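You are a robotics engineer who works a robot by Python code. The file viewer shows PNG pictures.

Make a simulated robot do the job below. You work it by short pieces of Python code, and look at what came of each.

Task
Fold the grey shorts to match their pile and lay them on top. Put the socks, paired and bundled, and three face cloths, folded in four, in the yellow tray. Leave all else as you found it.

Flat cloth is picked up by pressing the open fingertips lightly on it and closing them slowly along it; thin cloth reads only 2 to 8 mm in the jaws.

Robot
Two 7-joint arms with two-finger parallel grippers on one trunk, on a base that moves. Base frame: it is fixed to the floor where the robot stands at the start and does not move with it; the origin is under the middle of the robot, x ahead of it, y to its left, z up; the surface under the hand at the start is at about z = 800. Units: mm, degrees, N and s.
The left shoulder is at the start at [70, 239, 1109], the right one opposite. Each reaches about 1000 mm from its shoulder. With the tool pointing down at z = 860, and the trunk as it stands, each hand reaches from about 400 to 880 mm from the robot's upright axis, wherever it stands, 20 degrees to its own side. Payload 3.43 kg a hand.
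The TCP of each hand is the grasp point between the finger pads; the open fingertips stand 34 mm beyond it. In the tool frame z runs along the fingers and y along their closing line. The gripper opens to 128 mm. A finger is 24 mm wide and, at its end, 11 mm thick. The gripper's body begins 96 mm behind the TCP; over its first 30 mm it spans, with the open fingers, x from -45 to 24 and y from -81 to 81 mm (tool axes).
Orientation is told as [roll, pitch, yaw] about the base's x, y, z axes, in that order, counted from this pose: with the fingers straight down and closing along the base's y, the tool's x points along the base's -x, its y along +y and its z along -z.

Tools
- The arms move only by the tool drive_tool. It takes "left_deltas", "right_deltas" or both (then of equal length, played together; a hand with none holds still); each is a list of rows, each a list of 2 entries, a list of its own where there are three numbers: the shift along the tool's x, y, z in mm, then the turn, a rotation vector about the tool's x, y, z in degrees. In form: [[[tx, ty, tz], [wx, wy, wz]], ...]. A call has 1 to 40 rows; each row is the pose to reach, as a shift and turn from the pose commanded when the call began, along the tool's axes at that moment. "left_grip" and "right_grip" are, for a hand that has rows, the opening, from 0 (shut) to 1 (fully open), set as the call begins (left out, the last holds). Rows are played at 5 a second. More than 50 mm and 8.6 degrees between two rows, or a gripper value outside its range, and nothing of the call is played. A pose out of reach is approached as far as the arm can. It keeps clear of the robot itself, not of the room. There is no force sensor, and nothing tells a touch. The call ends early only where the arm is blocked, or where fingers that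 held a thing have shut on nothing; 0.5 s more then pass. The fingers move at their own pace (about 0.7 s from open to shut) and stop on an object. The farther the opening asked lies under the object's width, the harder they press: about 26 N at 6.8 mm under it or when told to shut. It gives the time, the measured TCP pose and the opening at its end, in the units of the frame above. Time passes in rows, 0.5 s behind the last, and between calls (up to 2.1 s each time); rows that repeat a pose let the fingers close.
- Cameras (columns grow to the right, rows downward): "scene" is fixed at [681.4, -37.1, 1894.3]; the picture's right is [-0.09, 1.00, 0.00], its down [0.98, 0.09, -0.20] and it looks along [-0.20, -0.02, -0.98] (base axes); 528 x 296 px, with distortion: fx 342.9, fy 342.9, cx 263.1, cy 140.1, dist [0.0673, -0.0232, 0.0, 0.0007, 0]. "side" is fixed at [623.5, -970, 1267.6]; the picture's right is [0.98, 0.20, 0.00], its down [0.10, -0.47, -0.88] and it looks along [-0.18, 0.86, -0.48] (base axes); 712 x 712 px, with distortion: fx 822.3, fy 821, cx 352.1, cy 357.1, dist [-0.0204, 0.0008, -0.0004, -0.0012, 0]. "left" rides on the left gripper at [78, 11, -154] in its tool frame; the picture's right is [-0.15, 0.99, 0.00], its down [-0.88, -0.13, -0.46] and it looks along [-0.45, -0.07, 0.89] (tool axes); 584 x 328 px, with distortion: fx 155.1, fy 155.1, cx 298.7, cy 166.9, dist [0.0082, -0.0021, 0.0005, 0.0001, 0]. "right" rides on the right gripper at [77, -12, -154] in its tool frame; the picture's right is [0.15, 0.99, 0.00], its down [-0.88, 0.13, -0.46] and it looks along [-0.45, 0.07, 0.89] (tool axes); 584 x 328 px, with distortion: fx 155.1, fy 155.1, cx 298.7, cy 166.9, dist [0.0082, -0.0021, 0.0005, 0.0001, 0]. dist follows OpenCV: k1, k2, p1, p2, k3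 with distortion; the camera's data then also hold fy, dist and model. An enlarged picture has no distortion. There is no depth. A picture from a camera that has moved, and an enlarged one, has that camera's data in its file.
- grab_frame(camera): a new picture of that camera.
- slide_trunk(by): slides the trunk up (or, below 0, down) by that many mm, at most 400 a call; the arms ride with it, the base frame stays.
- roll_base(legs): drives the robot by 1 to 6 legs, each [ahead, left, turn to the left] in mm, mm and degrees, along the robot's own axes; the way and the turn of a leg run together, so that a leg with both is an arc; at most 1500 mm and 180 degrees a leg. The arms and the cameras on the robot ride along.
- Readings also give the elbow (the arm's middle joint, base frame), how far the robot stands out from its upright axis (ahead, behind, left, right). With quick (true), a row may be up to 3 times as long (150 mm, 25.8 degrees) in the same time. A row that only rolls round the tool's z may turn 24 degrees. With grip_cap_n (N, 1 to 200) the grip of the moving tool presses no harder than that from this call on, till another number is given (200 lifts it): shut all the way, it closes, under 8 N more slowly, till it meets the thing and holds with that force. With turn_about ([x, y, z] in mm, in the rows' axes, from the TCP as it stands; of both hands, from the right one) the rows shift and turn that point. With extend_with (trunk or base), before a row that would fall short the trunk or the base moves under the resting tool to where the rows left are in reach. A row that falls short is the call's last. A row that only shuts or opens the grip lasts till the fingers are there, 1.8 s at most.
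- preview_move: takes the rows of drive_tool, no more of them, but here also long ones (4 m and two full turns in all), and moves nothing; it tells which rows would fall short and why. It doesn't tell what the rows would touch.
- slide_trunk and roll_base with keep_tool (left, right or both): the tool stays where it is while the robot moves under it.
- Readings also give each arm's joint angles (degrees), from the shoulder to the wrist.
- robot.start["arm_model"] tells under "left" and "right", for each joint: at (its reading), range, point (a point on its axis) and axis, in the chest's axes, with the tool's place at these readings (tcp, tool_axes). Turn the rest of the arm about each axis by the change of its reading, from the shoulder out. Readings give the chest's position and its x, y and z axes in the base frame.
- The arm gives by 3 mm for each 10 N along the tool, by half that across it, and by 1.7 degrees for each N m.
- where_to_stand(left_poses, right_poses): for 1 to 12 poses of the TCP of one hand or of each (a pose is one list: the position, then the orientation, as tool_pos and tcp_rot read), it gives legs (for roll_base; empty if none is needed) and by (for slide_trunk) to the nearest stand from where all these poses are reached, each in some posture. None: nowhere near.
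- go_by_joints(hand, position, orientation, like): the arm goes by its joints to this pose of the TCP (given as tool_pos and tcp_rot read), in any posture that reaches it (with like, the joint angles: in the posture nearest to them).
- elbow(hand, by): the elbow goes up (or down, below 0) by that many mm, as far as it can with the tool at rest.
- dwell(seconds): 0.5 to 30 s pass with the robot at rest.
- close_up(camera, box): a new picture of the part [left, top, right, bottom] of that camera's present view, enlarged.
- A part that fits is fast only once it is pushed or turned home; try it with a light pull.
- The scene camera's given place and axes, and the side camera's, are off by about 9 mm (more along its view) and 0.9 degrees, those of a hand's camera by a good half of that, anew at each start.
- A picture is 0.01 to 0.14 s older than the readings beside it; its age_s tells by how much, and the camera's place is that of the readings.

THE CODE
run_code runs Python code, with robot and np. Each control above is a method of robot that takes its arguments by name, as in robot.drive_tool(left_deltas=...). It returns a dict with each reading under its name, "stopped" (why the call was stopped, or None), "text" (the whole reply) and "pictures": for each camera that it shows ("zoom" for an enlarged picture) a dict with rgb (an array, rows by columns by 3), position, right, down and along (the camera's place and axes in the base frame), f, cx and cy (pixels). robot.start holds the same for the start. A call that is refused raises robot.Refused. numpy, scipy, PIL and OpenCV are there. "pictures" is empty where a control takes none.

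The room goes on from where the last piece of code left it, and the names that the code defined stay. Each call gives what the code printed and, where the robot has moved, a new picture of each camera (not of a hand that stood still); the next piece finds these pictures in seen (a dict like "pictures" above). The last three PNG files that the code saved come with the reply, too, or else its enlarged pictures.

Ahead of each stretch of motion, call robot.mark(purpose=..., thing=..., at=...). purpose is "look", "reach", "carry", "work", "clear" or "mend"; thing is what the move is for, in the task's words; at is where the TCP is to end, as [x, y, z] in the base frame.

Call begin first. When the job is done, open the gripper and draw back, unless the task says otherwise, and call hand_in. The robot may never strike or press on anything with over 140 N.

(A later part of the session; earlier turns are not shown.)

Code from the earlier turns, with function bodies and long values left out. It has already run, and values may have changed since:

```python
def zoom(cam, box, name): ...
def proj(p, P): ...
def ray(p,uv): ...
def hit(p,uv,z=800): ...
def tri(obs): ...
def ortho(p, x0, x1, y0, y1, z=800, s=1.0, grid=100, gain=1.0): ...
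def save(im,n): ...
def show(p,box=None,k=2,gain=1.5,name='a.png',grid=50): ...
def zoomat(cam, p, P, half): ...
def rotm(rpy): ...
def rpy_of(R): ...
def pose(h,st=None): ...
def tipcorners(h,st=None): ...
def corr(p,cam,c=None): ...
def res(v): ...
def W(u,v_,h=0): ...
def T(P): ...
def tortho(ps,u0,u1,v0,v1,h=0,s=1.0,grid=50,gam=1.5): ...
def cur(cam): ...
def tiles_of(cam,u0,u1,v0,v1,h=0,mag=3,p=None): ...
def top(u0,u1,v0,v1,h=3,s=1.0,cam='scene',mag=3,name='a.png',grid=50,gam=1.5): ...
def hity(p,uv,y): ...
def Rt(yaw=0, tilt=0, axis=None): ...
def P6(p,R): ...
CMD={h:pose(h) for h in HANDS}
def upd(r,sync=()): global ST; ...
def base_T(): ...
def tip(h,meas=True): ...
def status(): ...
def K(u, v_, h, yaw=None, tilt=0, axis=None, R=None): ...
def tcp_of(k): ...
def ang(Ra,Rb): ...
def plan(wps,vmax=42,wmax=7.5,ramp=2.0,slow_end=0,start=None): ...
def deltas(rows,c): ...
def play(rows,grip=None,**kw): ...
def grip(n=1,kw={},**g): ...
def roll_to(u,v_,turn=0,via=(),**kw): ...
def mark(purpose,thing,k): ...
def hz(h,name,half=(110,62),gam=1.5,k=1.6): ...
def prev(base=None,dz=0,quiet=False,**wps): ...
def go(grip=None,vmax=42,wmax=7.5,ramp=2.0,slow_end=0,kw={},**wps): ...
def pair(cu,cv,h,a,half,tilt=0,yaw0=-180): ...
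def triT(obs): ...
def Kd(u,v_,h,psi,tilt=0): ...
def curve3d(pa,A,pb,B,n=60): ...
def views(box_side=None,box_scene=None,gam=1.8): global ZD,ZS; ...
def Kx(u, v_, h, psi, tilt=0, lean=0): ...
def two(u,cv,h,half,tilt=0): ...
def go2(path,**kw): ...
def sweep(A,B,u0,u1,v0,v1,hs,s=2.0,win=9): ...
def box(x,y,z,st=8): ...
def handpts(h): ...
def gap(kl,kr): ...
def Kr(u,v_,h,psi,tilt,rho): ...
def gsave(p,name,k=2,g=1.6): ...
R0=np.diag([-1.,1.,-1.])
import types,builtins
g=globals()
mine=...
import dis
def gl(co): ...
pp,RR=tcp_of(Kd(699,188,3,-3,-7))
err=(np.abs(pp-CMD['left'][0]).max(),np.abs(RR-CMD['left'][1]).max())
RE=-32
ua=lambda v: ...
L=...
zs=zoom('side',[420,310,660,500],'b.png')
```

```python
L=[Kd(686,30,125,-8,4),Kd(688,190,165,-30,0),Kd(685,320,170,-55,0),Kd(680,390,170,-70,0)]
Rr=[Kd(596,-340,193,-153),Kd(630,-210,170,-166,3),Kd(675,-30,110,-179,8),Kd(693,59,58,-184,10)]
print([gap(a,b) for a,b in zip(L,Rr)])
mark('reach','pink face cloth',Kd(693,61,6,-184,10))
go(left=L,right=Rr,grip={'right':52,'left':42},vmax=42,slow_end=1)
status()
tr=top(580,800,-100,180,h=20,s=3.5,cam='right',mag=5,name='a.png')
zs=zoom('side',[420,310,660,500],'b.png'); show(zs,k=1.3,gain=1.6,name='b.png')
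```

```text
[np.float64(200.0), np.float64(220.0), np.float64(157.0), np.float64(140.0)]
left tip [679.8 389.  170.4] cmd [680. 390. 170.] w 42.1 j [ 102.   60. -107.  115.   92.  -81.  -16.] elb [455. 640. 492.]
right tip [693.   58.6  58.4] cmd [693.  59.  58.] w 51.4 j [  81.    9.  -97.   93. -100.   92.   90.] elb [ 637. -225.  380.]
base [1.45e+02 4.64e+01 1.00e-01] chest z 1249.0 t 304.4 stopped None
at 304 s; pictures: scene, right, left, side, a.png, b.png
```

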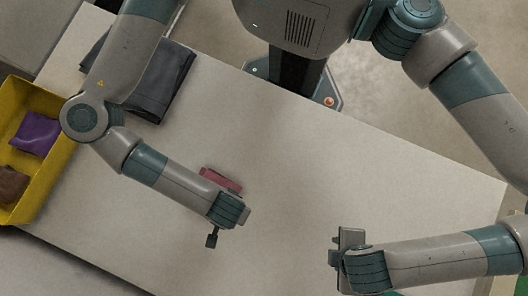

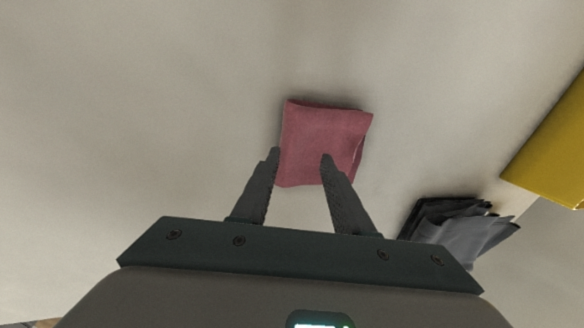

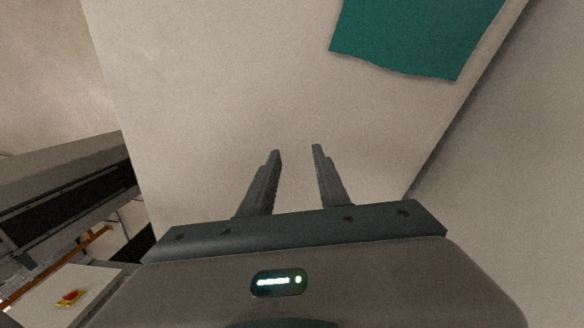

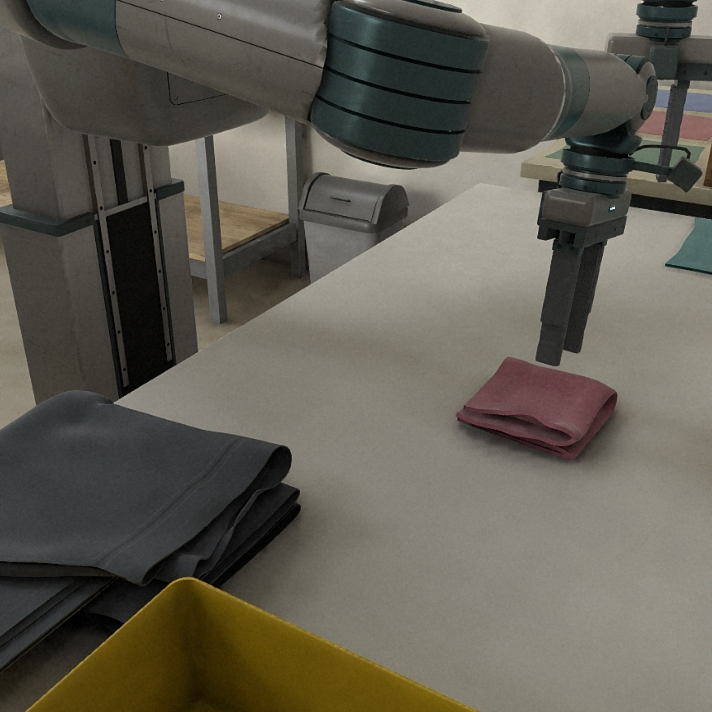

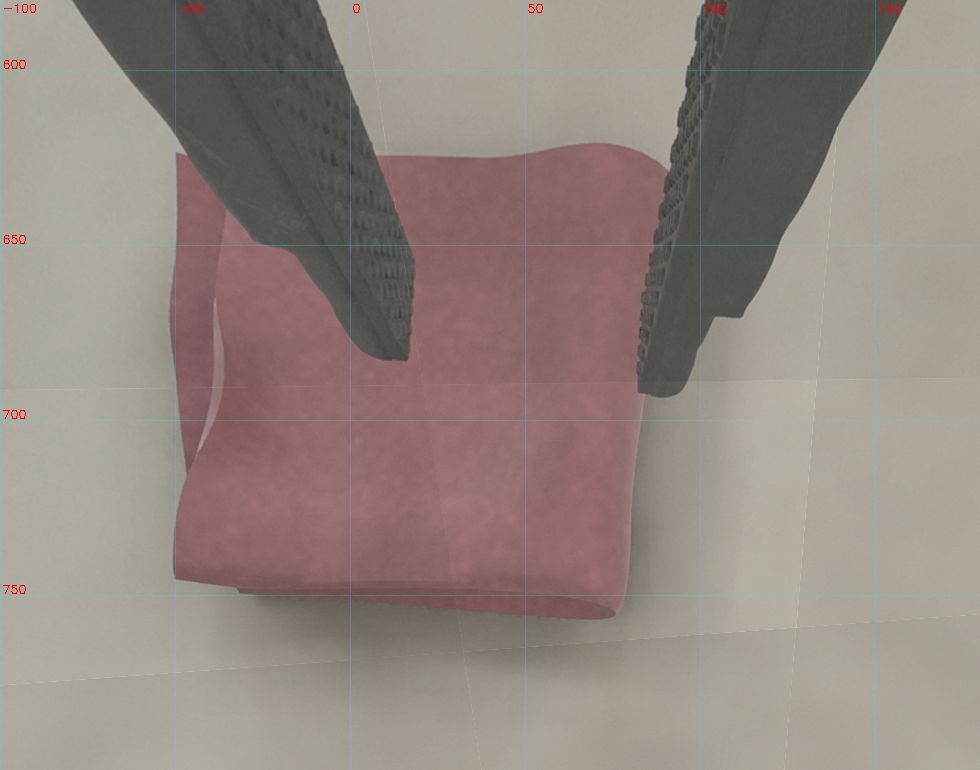

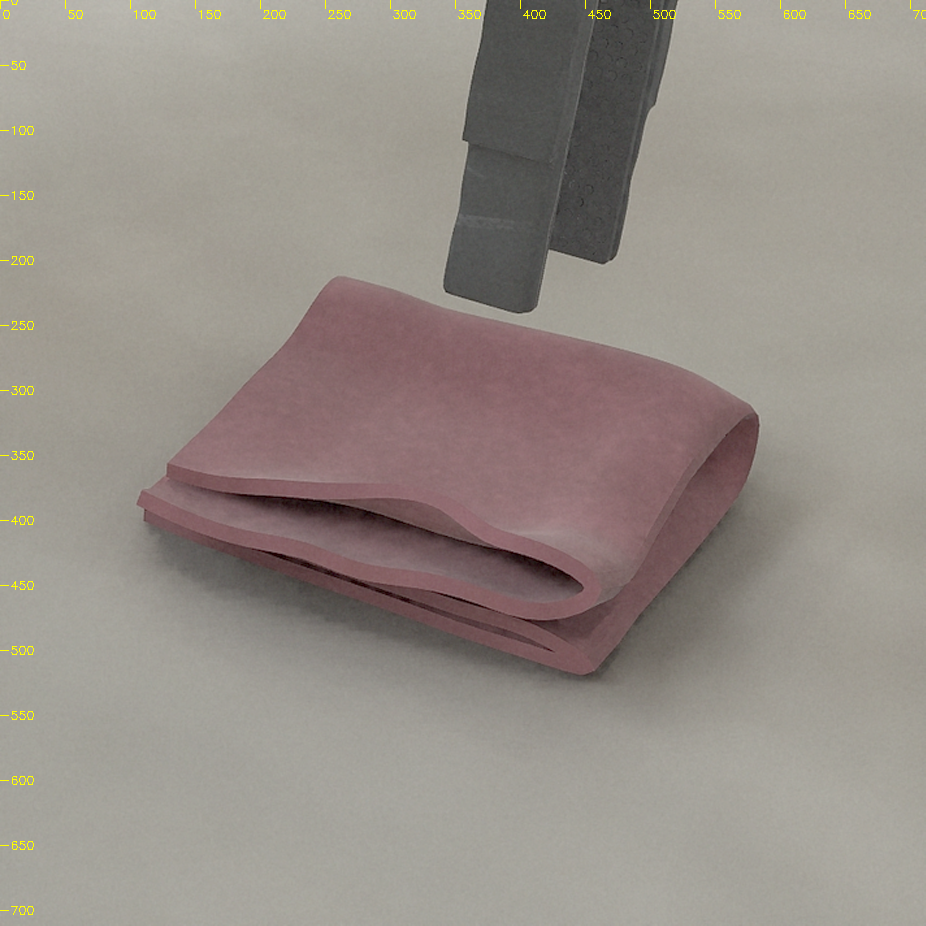

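```python
go(right=[Kd(692.5,65,30,-184,10),Kd(692,63.5,6.5,-184,10)],vmax=16,slow_end=1)
hz('right','a.png')
grip(5,right=0,kw={'grip_cap_n':22})
status()
hz('right','c.png')
zs=zoom('side',[420,310,660,500],'b.png'); show(zs,k=1.3,gain=1.6,name='b.png')
```

```text
left tip [679.3 389.3 170.5] cmd [680. 390. 170.] w 42.1 j [ 102.   60. -107.  115.   92.  -81.  -16.] elb [455. 640. 492.]
right tip [692.   62.3  10.8] cmd [692.   63.5   6.5] w 14.4 j [  77.    7. -100.   90. -103.   89.   89.] elb [ 631. -215.  351.]
base [1.45e+02 4.64e+01 1.00e-01] chest z 1249.0 t 308.6 stopped None
at 309 s; pictures: scene, right, side, a.png, c.png, b.png
```

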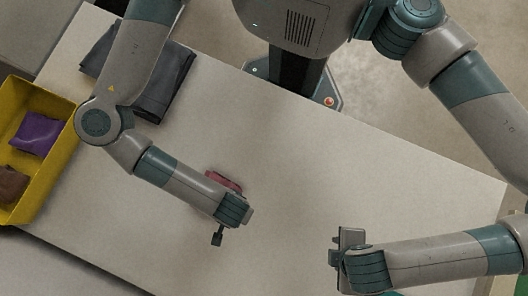

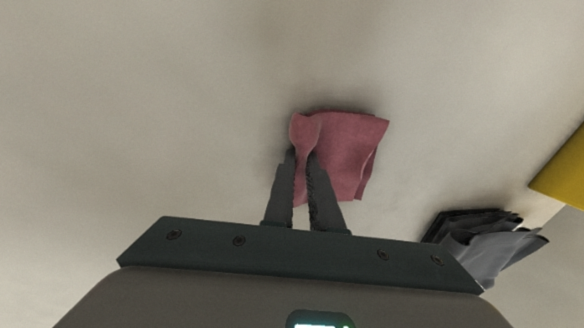

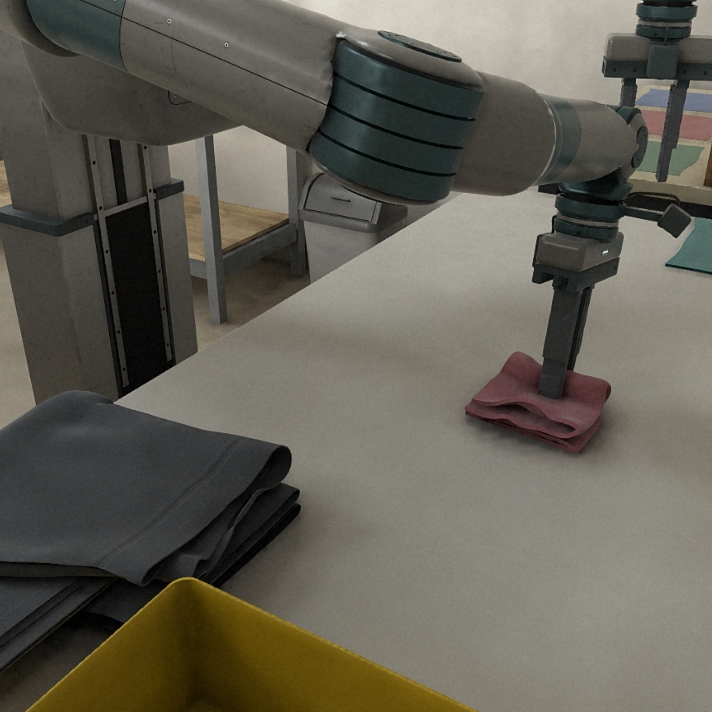

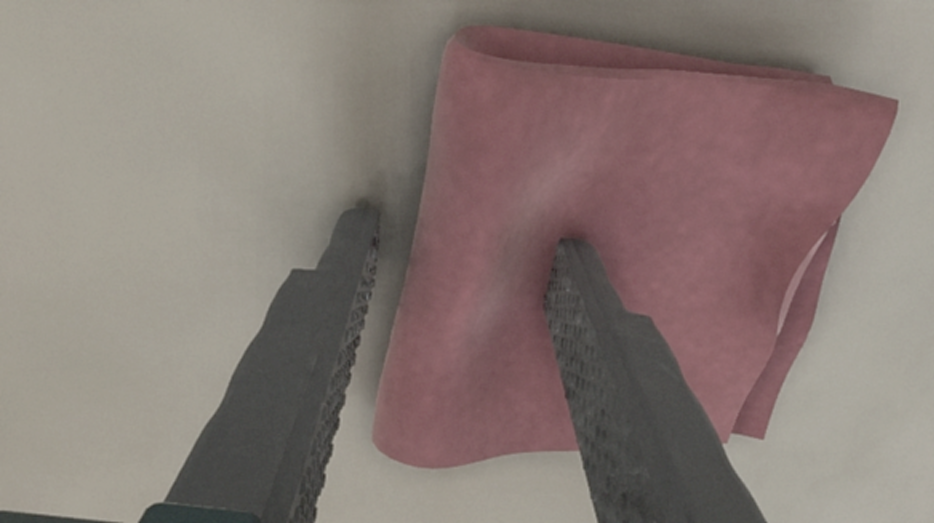

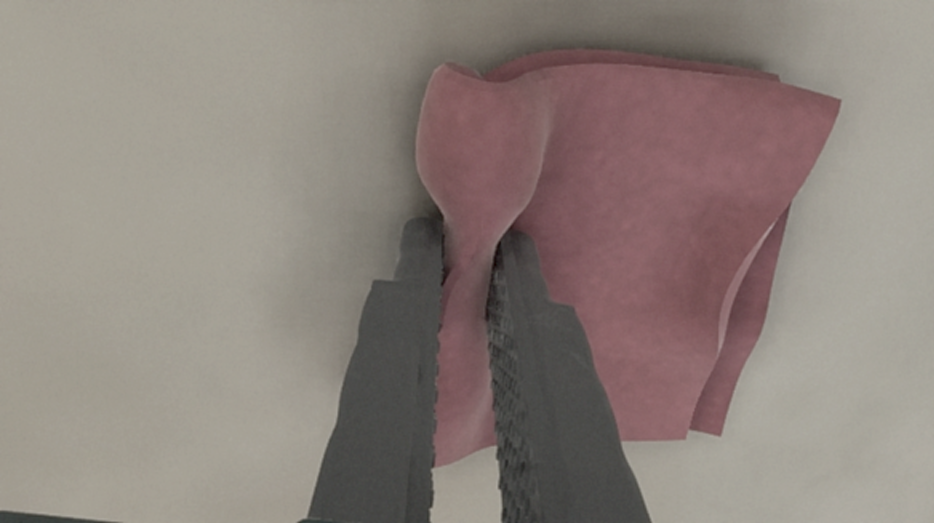

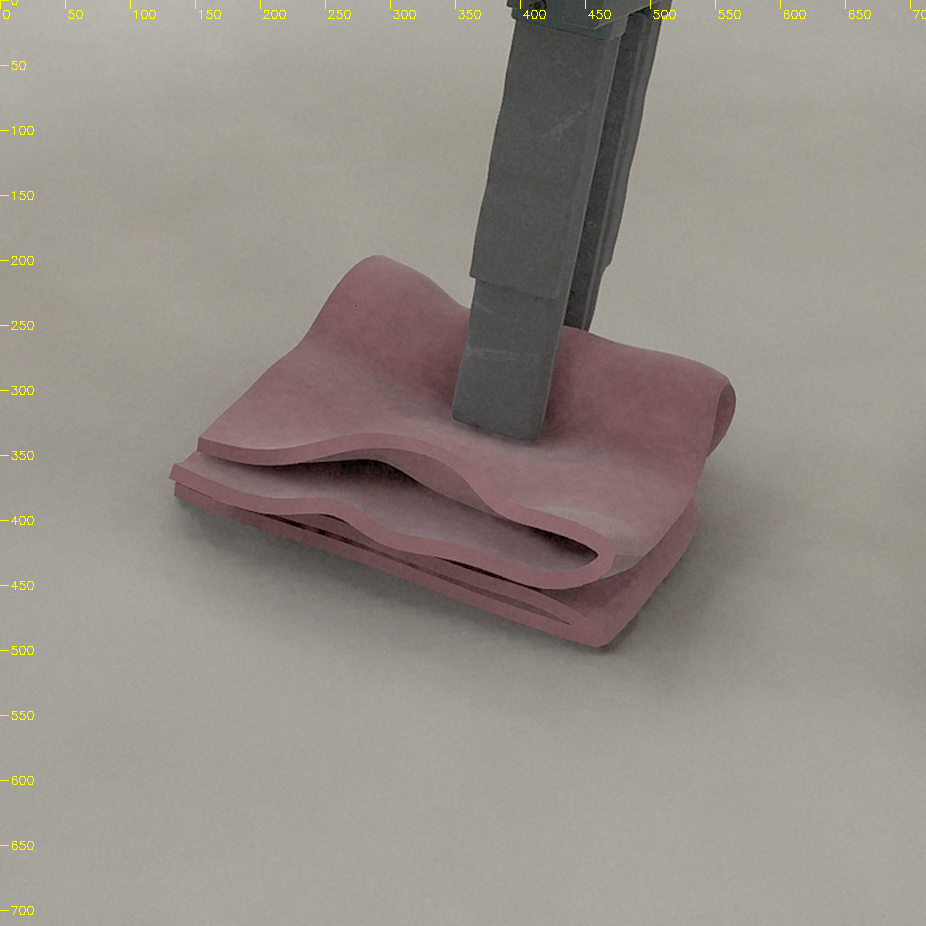

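```python
Rr=[Kd(692,48,55,-184,10),Kd(695,5,135,-183,10),Kd(708,-150,232,-182,12)]
mark('carry','pink face cloth',Kd(742,-515,50,-180,22))
go(right=Rr,vmax=36,slow_end=1)
status()
c=proj(cur('side'),W(708,-160,180)); print(c)
zs=zoom('side',[c[0]-130,c[1]-130,min(712,c[0]+130),c[1]+130],'b.png'); show(zs,k=1.3,gain=1.6,name='b.png')
zr=hz('right','a.png')
```

```text
left tip [679.7 389.2 170.3] cmd [680. 390. 170.] w 42.1 j [ 102.   60. -107.  115.   92.  -81.  -16.] elb [454. 640. 492.]
right tip [ 707.3 -151.   232.3] cmd [ 708. -150.  232.] w 11.2 j [ 99.  35. -95. 109. -86.  99.  76.] elb [ 580. -412.  508.]
base [1.45e+02 4.64e+01 1.00e-01] chest z 1248.7 t 311.7 stopped None
[497.58599837 329.620717  ]
at 313 s; pictures: scene, right, side, b.png, a.png
```

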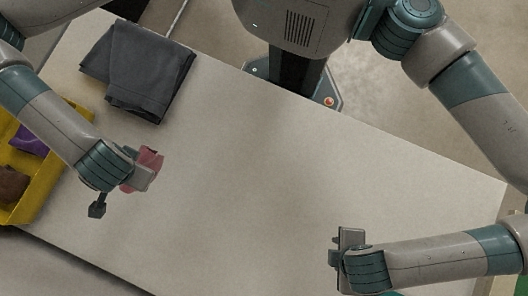

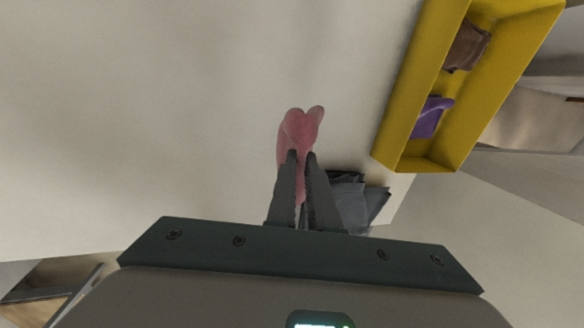

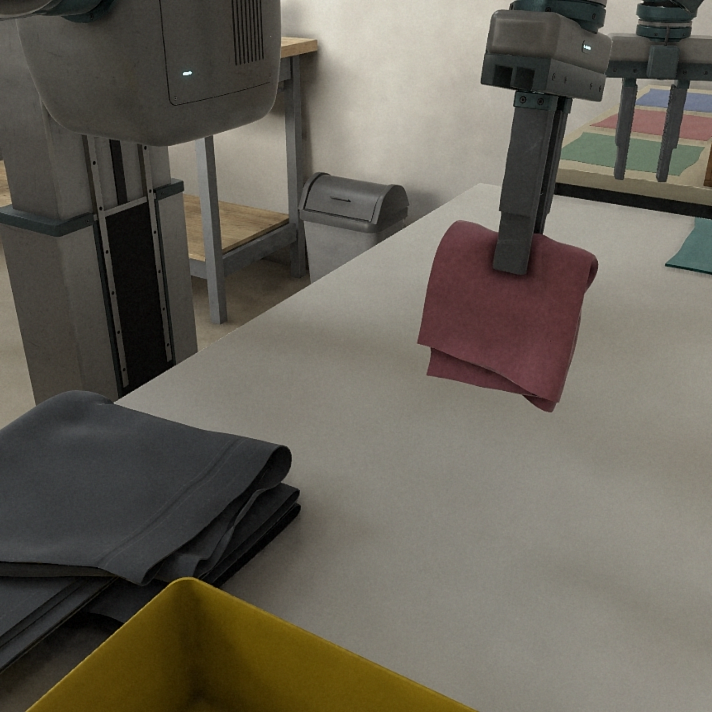

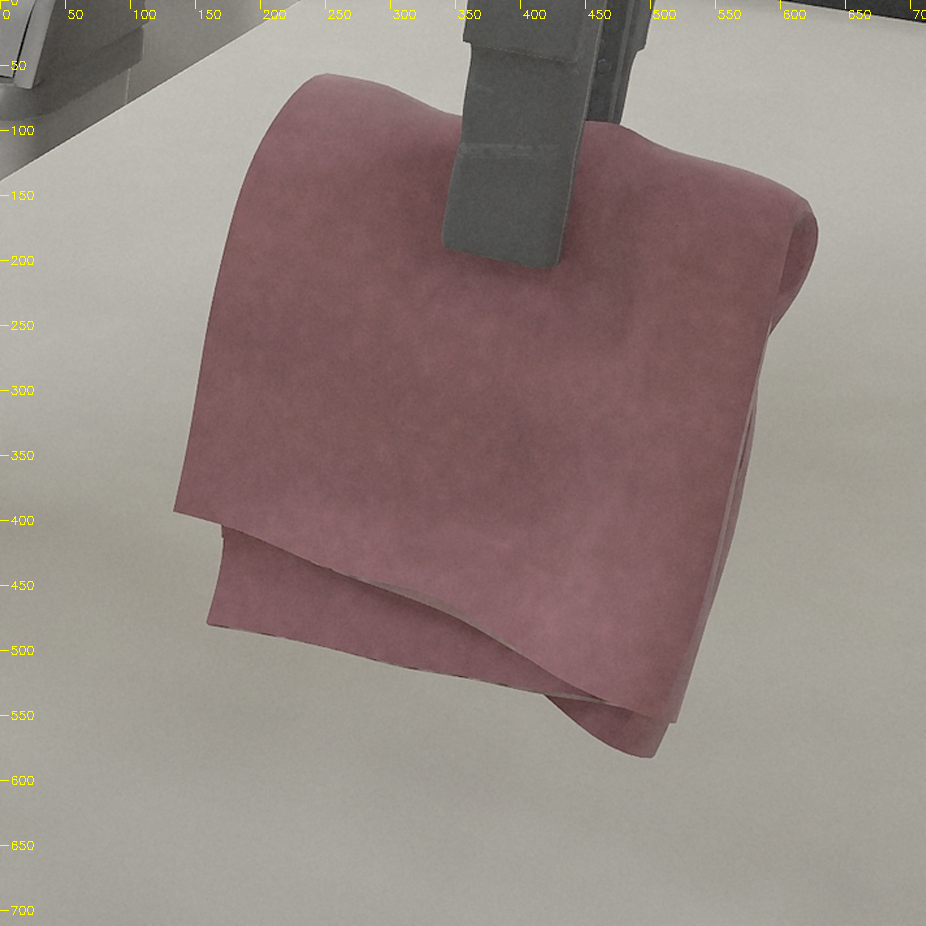

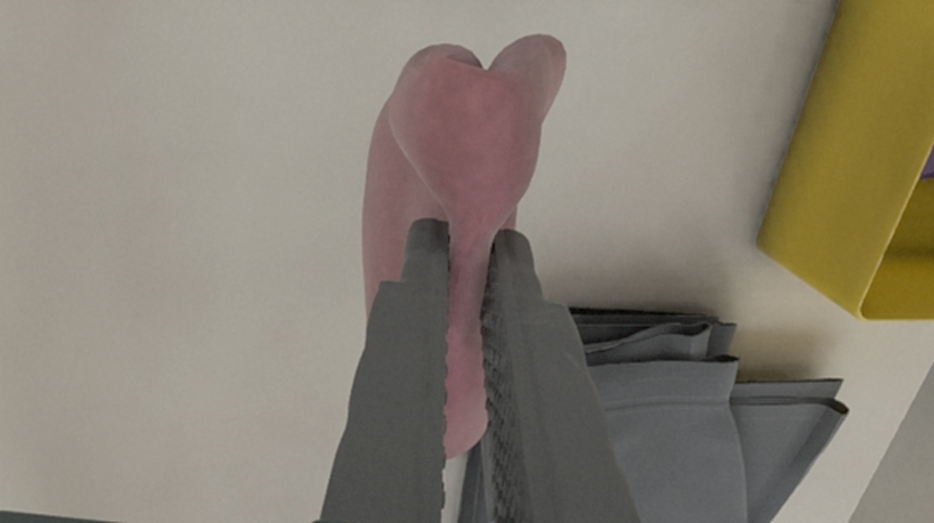

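```python
Rr=[Kd(735,-420,245,-181,12),Kd(742,-590,232,-180,12),Kd(742,-611,150,-180,12),Kd(742,-568,105,-180,17),Kd(742,-517,55,-180,23)]
go(right=Rr[:2]+[Kd(742,-609,175,-180,12)],vmax=40,slow_end=1)
status()
tr=top(600,1000,-690,-420,h=30,s=2.5,cam='right',mag=5,name='a.png')
```

```text
left tip [679.7 387.8 170.8] cmd [680. 390. 170.] w 42.1 j [ 102.   60. -107.  115.   92.  -81.  -16.] elb [455. 640. 492.]
right tip [ 740.6 -610.5  174.5] cmd [ 742. -609.  175.] w 11.2 j [ 95.  69. -99.  79. -99.  88.  11.] elb [ 401. -580.  463.]
base [1.45e+02 4.64e+01 1.00e-01] chest z 1249.7 t 317.2 stopped None
at 317 s; pictures: scene, right, side, a.png
```

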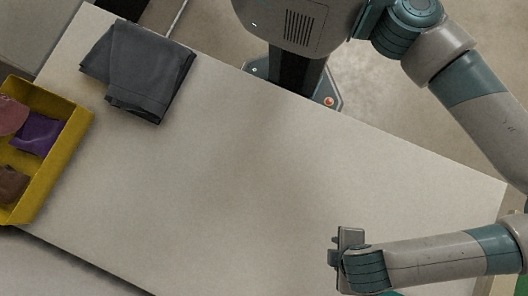

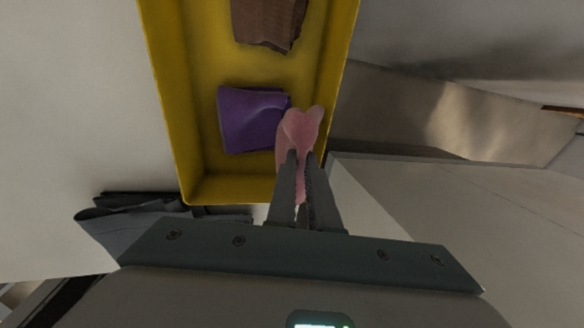

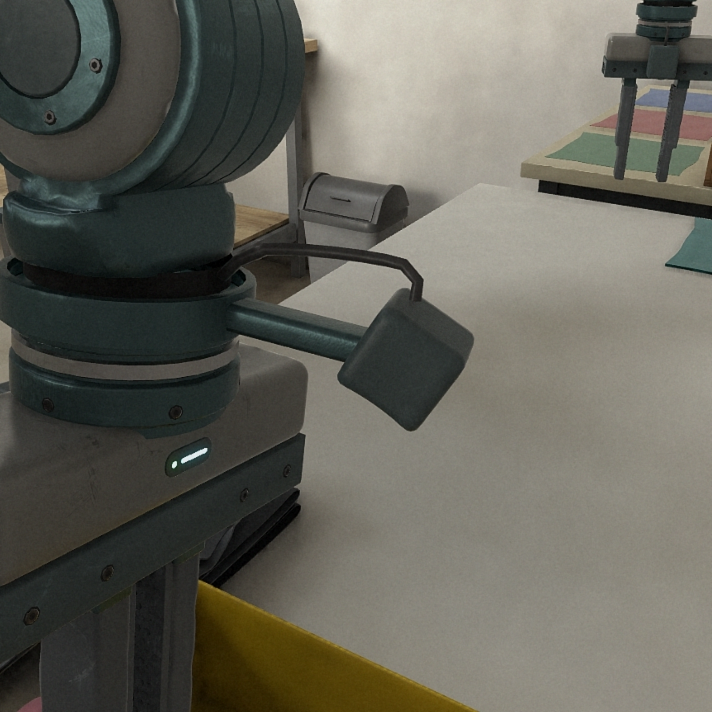

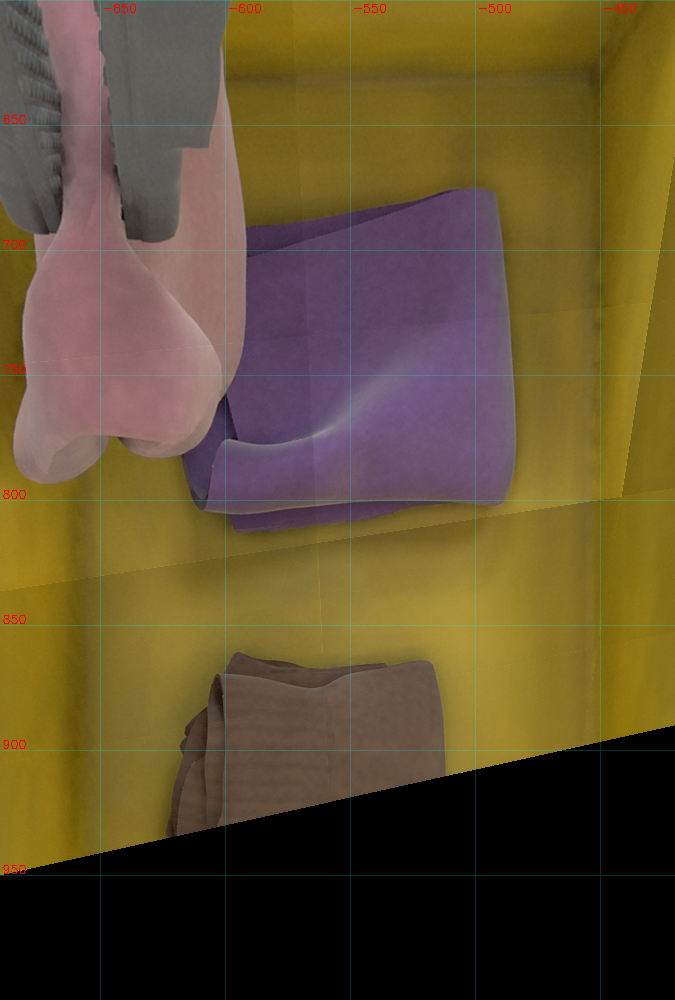

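```python
Rr=[Kd(742,-612,148,-180,14),Kd(742,-568,108,-180,18),Kd(742,-517,56,-180,23)]
go(right=Rr,vmax=22,slow_end=1)
status()
tr=top(640,860,-680,-430,h=45,s=4,cam='right',mag=6,name='a.png')
zc=zoom('scene',[0,85,100,175],'b.png'); gsave(zc,'b.png',2,1.5)
```

```text
left tip [679.5 388.1 170.8] cmd [680. 390. 170.] w 42.1 j [ 103.   60. -108.  115.   93.  -81.  -16.] elb [454. 640. 494.]
right tip [ 740.3 -517.4   55.5] cmd [ 742. -517.   56.] w 11.2 j [  86.   60. -107.   91. -112.   82.   36.] elb [ 451. -551.  425.]
base [1.45e+02 4.64e+01 1.00e-01] chest z 1248.9 t 320.0 stopped None
at 320 s; pictures: scene, right, side, a.png, b.png
```

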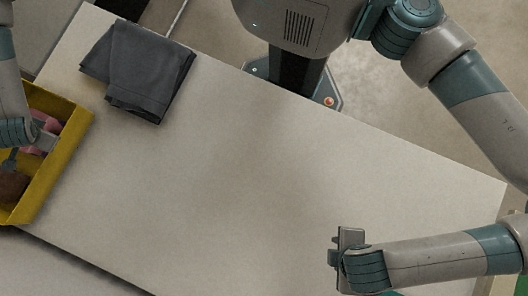

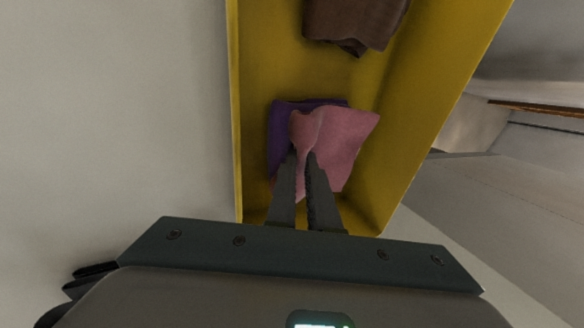

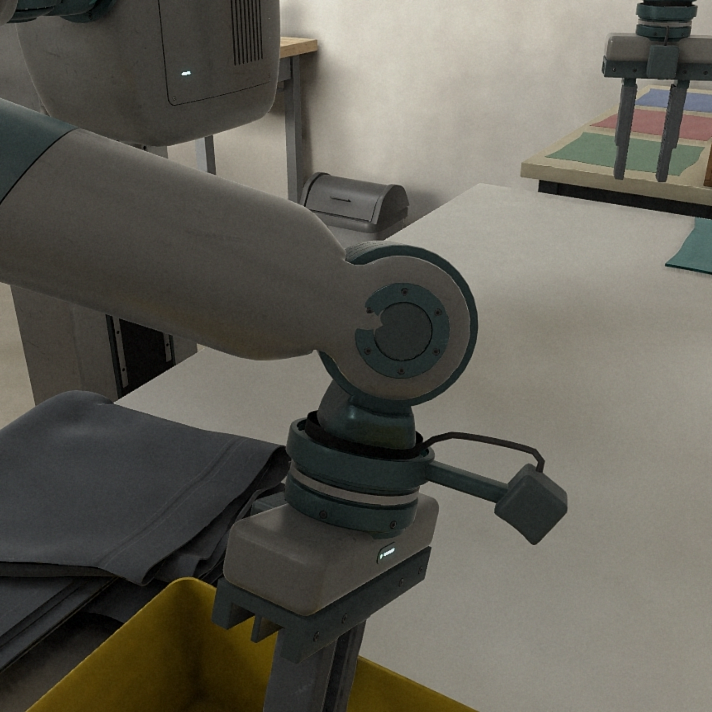

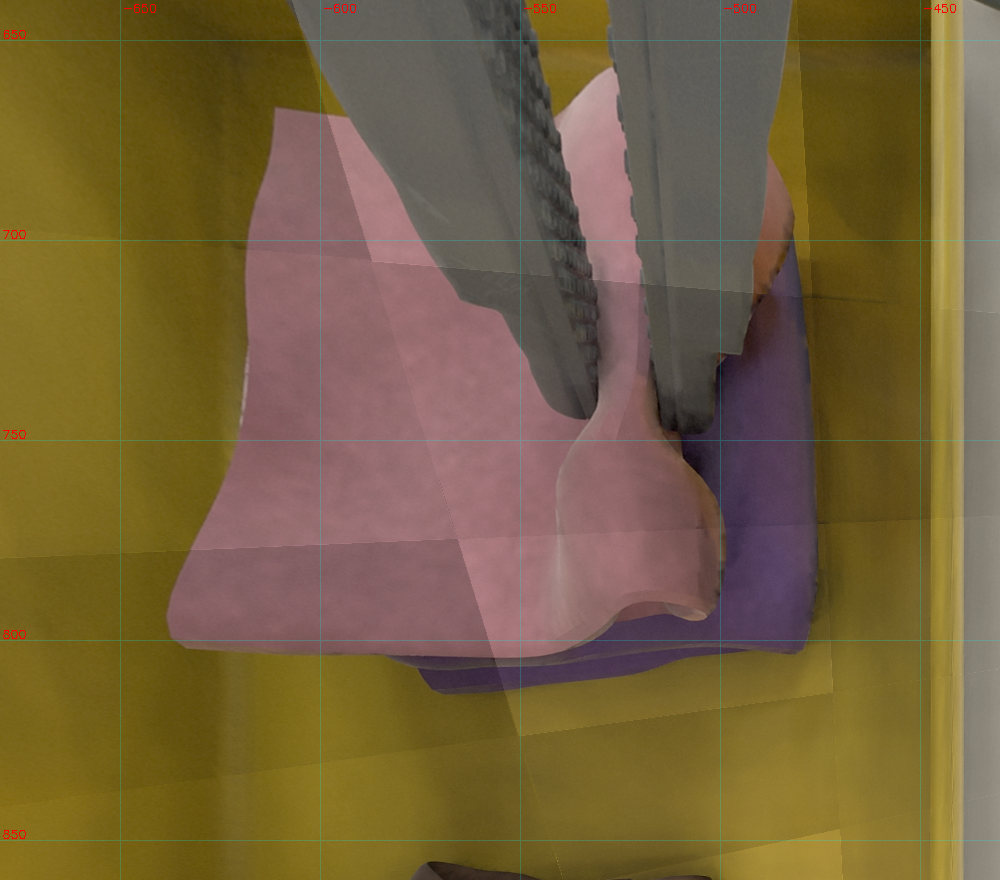

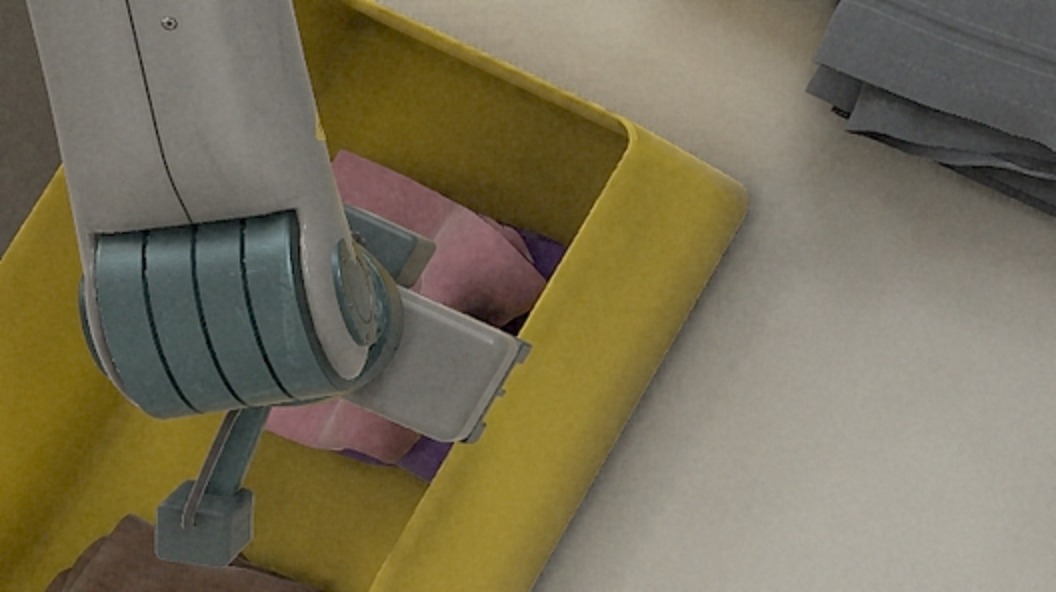

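```python
Rr=[Kd(742,-514,57,-180,22.5),Kd(742,-505,85,-180,15),Kd(735,-520,160,-172,3)]
mark('clear','pink face cloth',Rr[-1])
go(right=Rr,grip={'right':32},vmax=18,ramp=3.0,slow_end=1)
status()
tr=top(640,860,-680,-430,h=45,s=4,cam='right',mag=6,name='a.png')
zc=zoom('scene',[0,85,100,175],'b.png'); gsave(zc,'b.png',2,1.5)
```

```text
left tip [679.7 387.9 170.7] cmd [680. 390. 170.] w 42.1 j [ 103.   60. -108.  115.   93.  -81.  -16.] elb [455. 640. 494.]
right tip [ 733.8 -520.4  159.3] cmd [ 735. -520.  160.] w 32.2 j [ 93.  69. -97.  87. -92.  86.  10.] elb [ 399. -581.  456.]
base [1.45e+02 4.64e+01 1.00e-01] chest z 1248.9 t 322.5 stopped None
at 322 s; pictures: scene, right, side, a.png, b.png
```

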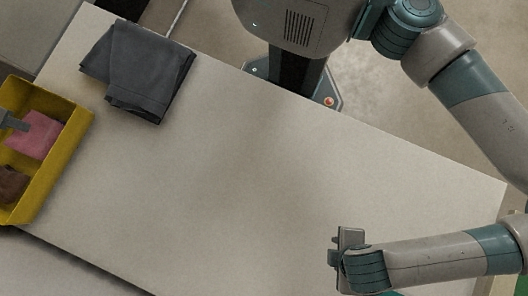

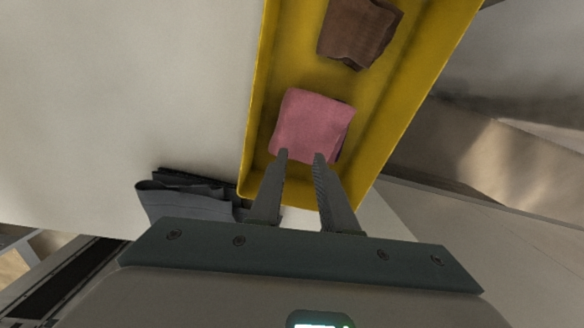

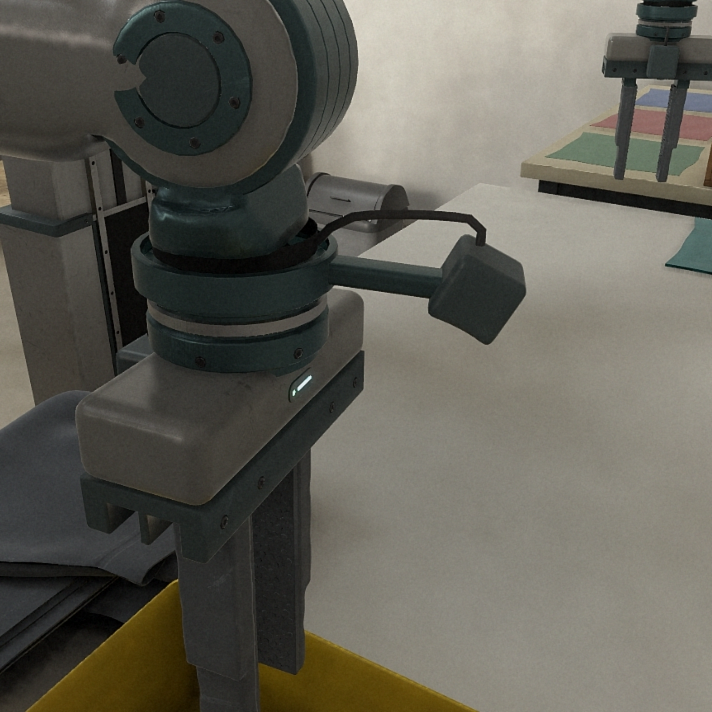

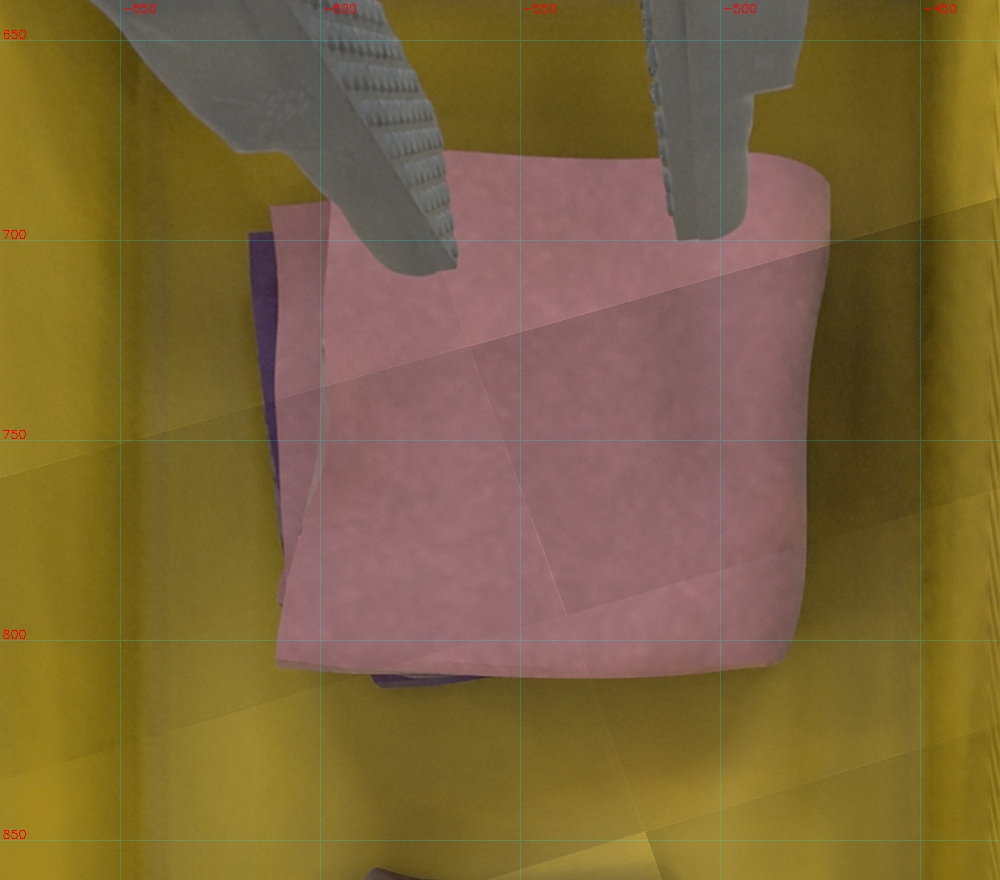

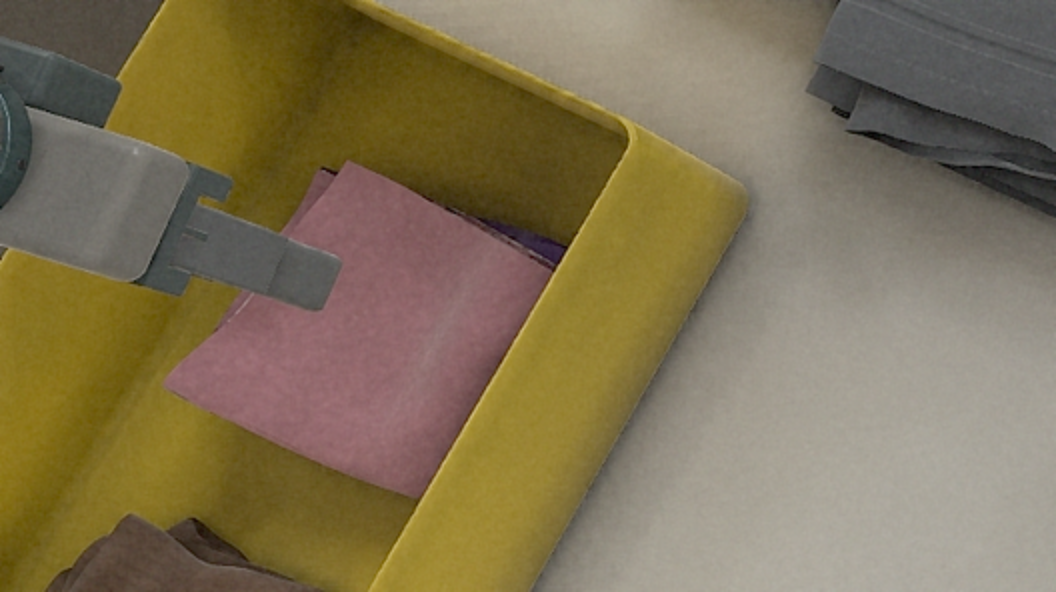

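```python
ts=top(640,860,-680,-430,h=45,s=4,cam='scene',mag=6,name='b.png')
Hm,Q=sweep(tr,ts,660,830,-630,-460,list(range(20,90,2)),s=3,win=16)
for u in range(690,810,15):
    print(u,[ (int(Hm[(u-660)*3,(v+630)*3]) if Q[(u-660)*3,(v+630)*3]>0.3 else -1) for v in range(-605,-480,12)])
tl=top(680,1000,500,900,h=5,s=2.5,cam='left',mag=5,name='a.png')
kl=Kx(724,780,4,-90,3,-8); kr=Kd(724,552,3,-90,3)
print(gap(kl,kr))
for bv in (340,365): print(prev(base=(145,bv,0),left=[Kx(724,780,80,-90,3,-8),kl],right=[Kd(700,400,150,-120),Kd(724,552,60,-90,3),kr]))
```

```text
690 [48, -1, -1, 56, 56, 56, 56, 56, -1, -1, 28]
705 [-1, 58, -1, -1, -1, -1, -1, -1, -1, -1, -1]
720 [44, -1, -1, -1, 88, -1, -1, -1, -1, -1, -1]
735 [-1, -1, -1, -1, -1, -1, -1, -1, -1, -1, 60]
750 [-1, -1, -1, -1, -1, -1, -1, -1, -1, -1, -1]
765 [-1, -1, -1, -1, -1, -1, -1, -1, -1, -1, -1]
780 [64, 64, -1, -1, -1, -1, -1, -1, -1, -1, 46]
795 [70, 72, -1, -1, 72, 76, 74, 54, 64, 74, 56]
28.0
Traceback (most recent call last):
  File "code115", line 8, in <module>
    for bv in (340,365): print(prev(base=(145,bv,0),left=[Kx(724,780,80,-90,3,-8),kl],right=[Kd(700,400,150,-120),Kd(724,552,60,-90,3),kr]))
                               ~~~~^^^^^^^^^^^^^^^^^^^^^^^^^^^^^^^^^^^^^^^^^^^^^^^^^^^^^^^^^^^^^^^^^^^^^^^^^^^^^^^^^^^^^^^^^^^^^^^^^^^^^^^^
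  File "code33", line 12, in prev
    r=robot.preview_move(**a); ok='every row is in reach' in r['text']
Refused: give rows for one hand, or as many for the one as for the other
at 322 s; pictures: b.png, a.png
```

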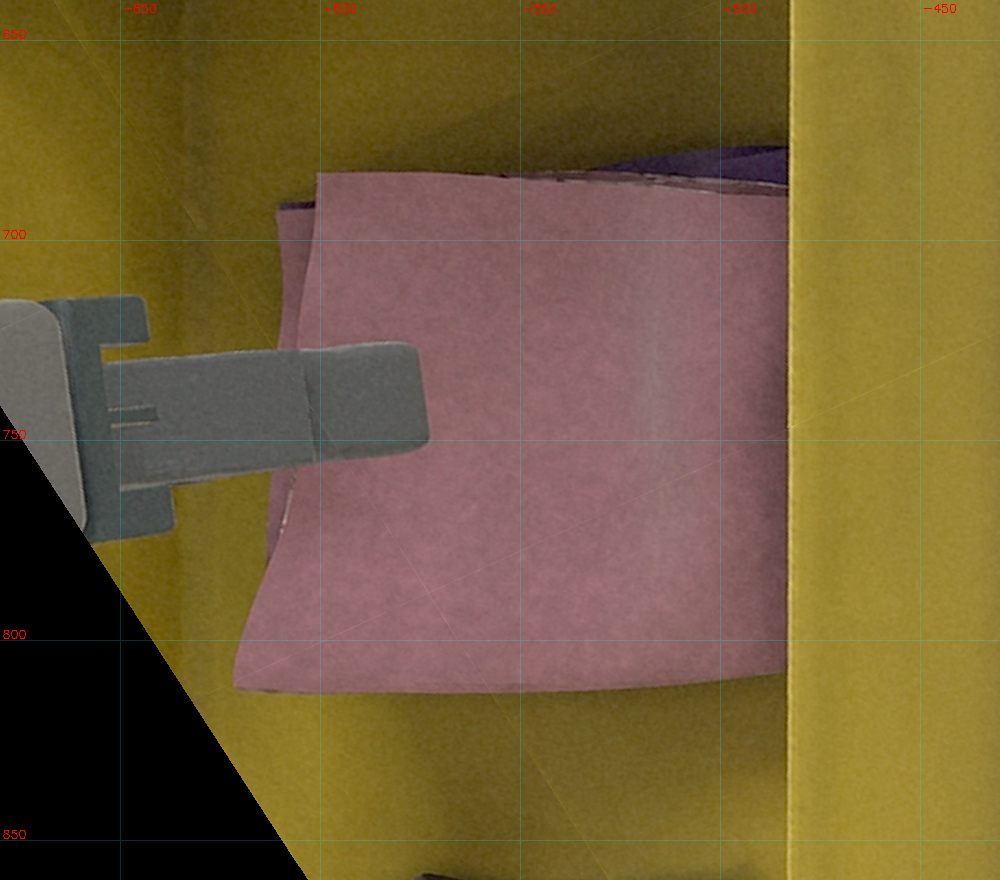

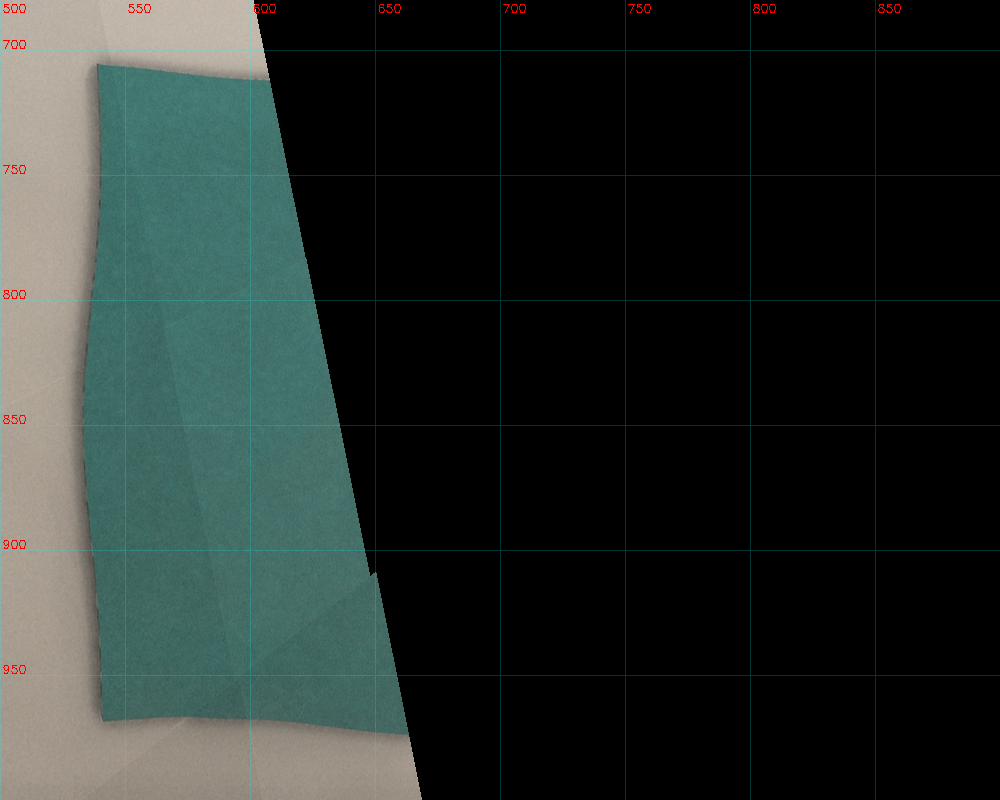

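```python
kl=Kx(724,780,4,-90,3,-6); kr=Kx(724,555,3.5,-90,3,-4)
print(gap(kl,kr))
ok=prev(base=(145,360,0),left=[Kx(690,730,170,-80,0,-3),Kx(724,780,80,-90,3,-6),kl],right=[Kd(700,300,150,-120),Kx(724,555,60,-90,3,-4),kr])
assert ok
mark('reach','teal face cloth',kr)
roll_to(145,360,0)
status()
tl=top(660,1010,500,960,h=5,s=2.2,cam='left',mag=4,name='a.png')
```

```text
48.0
every row is in reach
left tip [684.5 692.6 170.5] cmd [684.5 692.6 170.5] w 42.1 j [ 103.   60. -108.  115.   93.  -81.  -16.] elb [461. 946. 494.]
right tip [ 731.  -216.4  159.8] cmd [ 731.  -216.4  159.8] w 32.2 j [ 93.  69. -97.  87. -92.  86.  10.] elb [ 395. -275.  456.]
base [142.9 352.6  -1. ] chest z 1248.9 t 325.0 stopped None
at 325 s; pictures: scene, right, left, side, a.png
```

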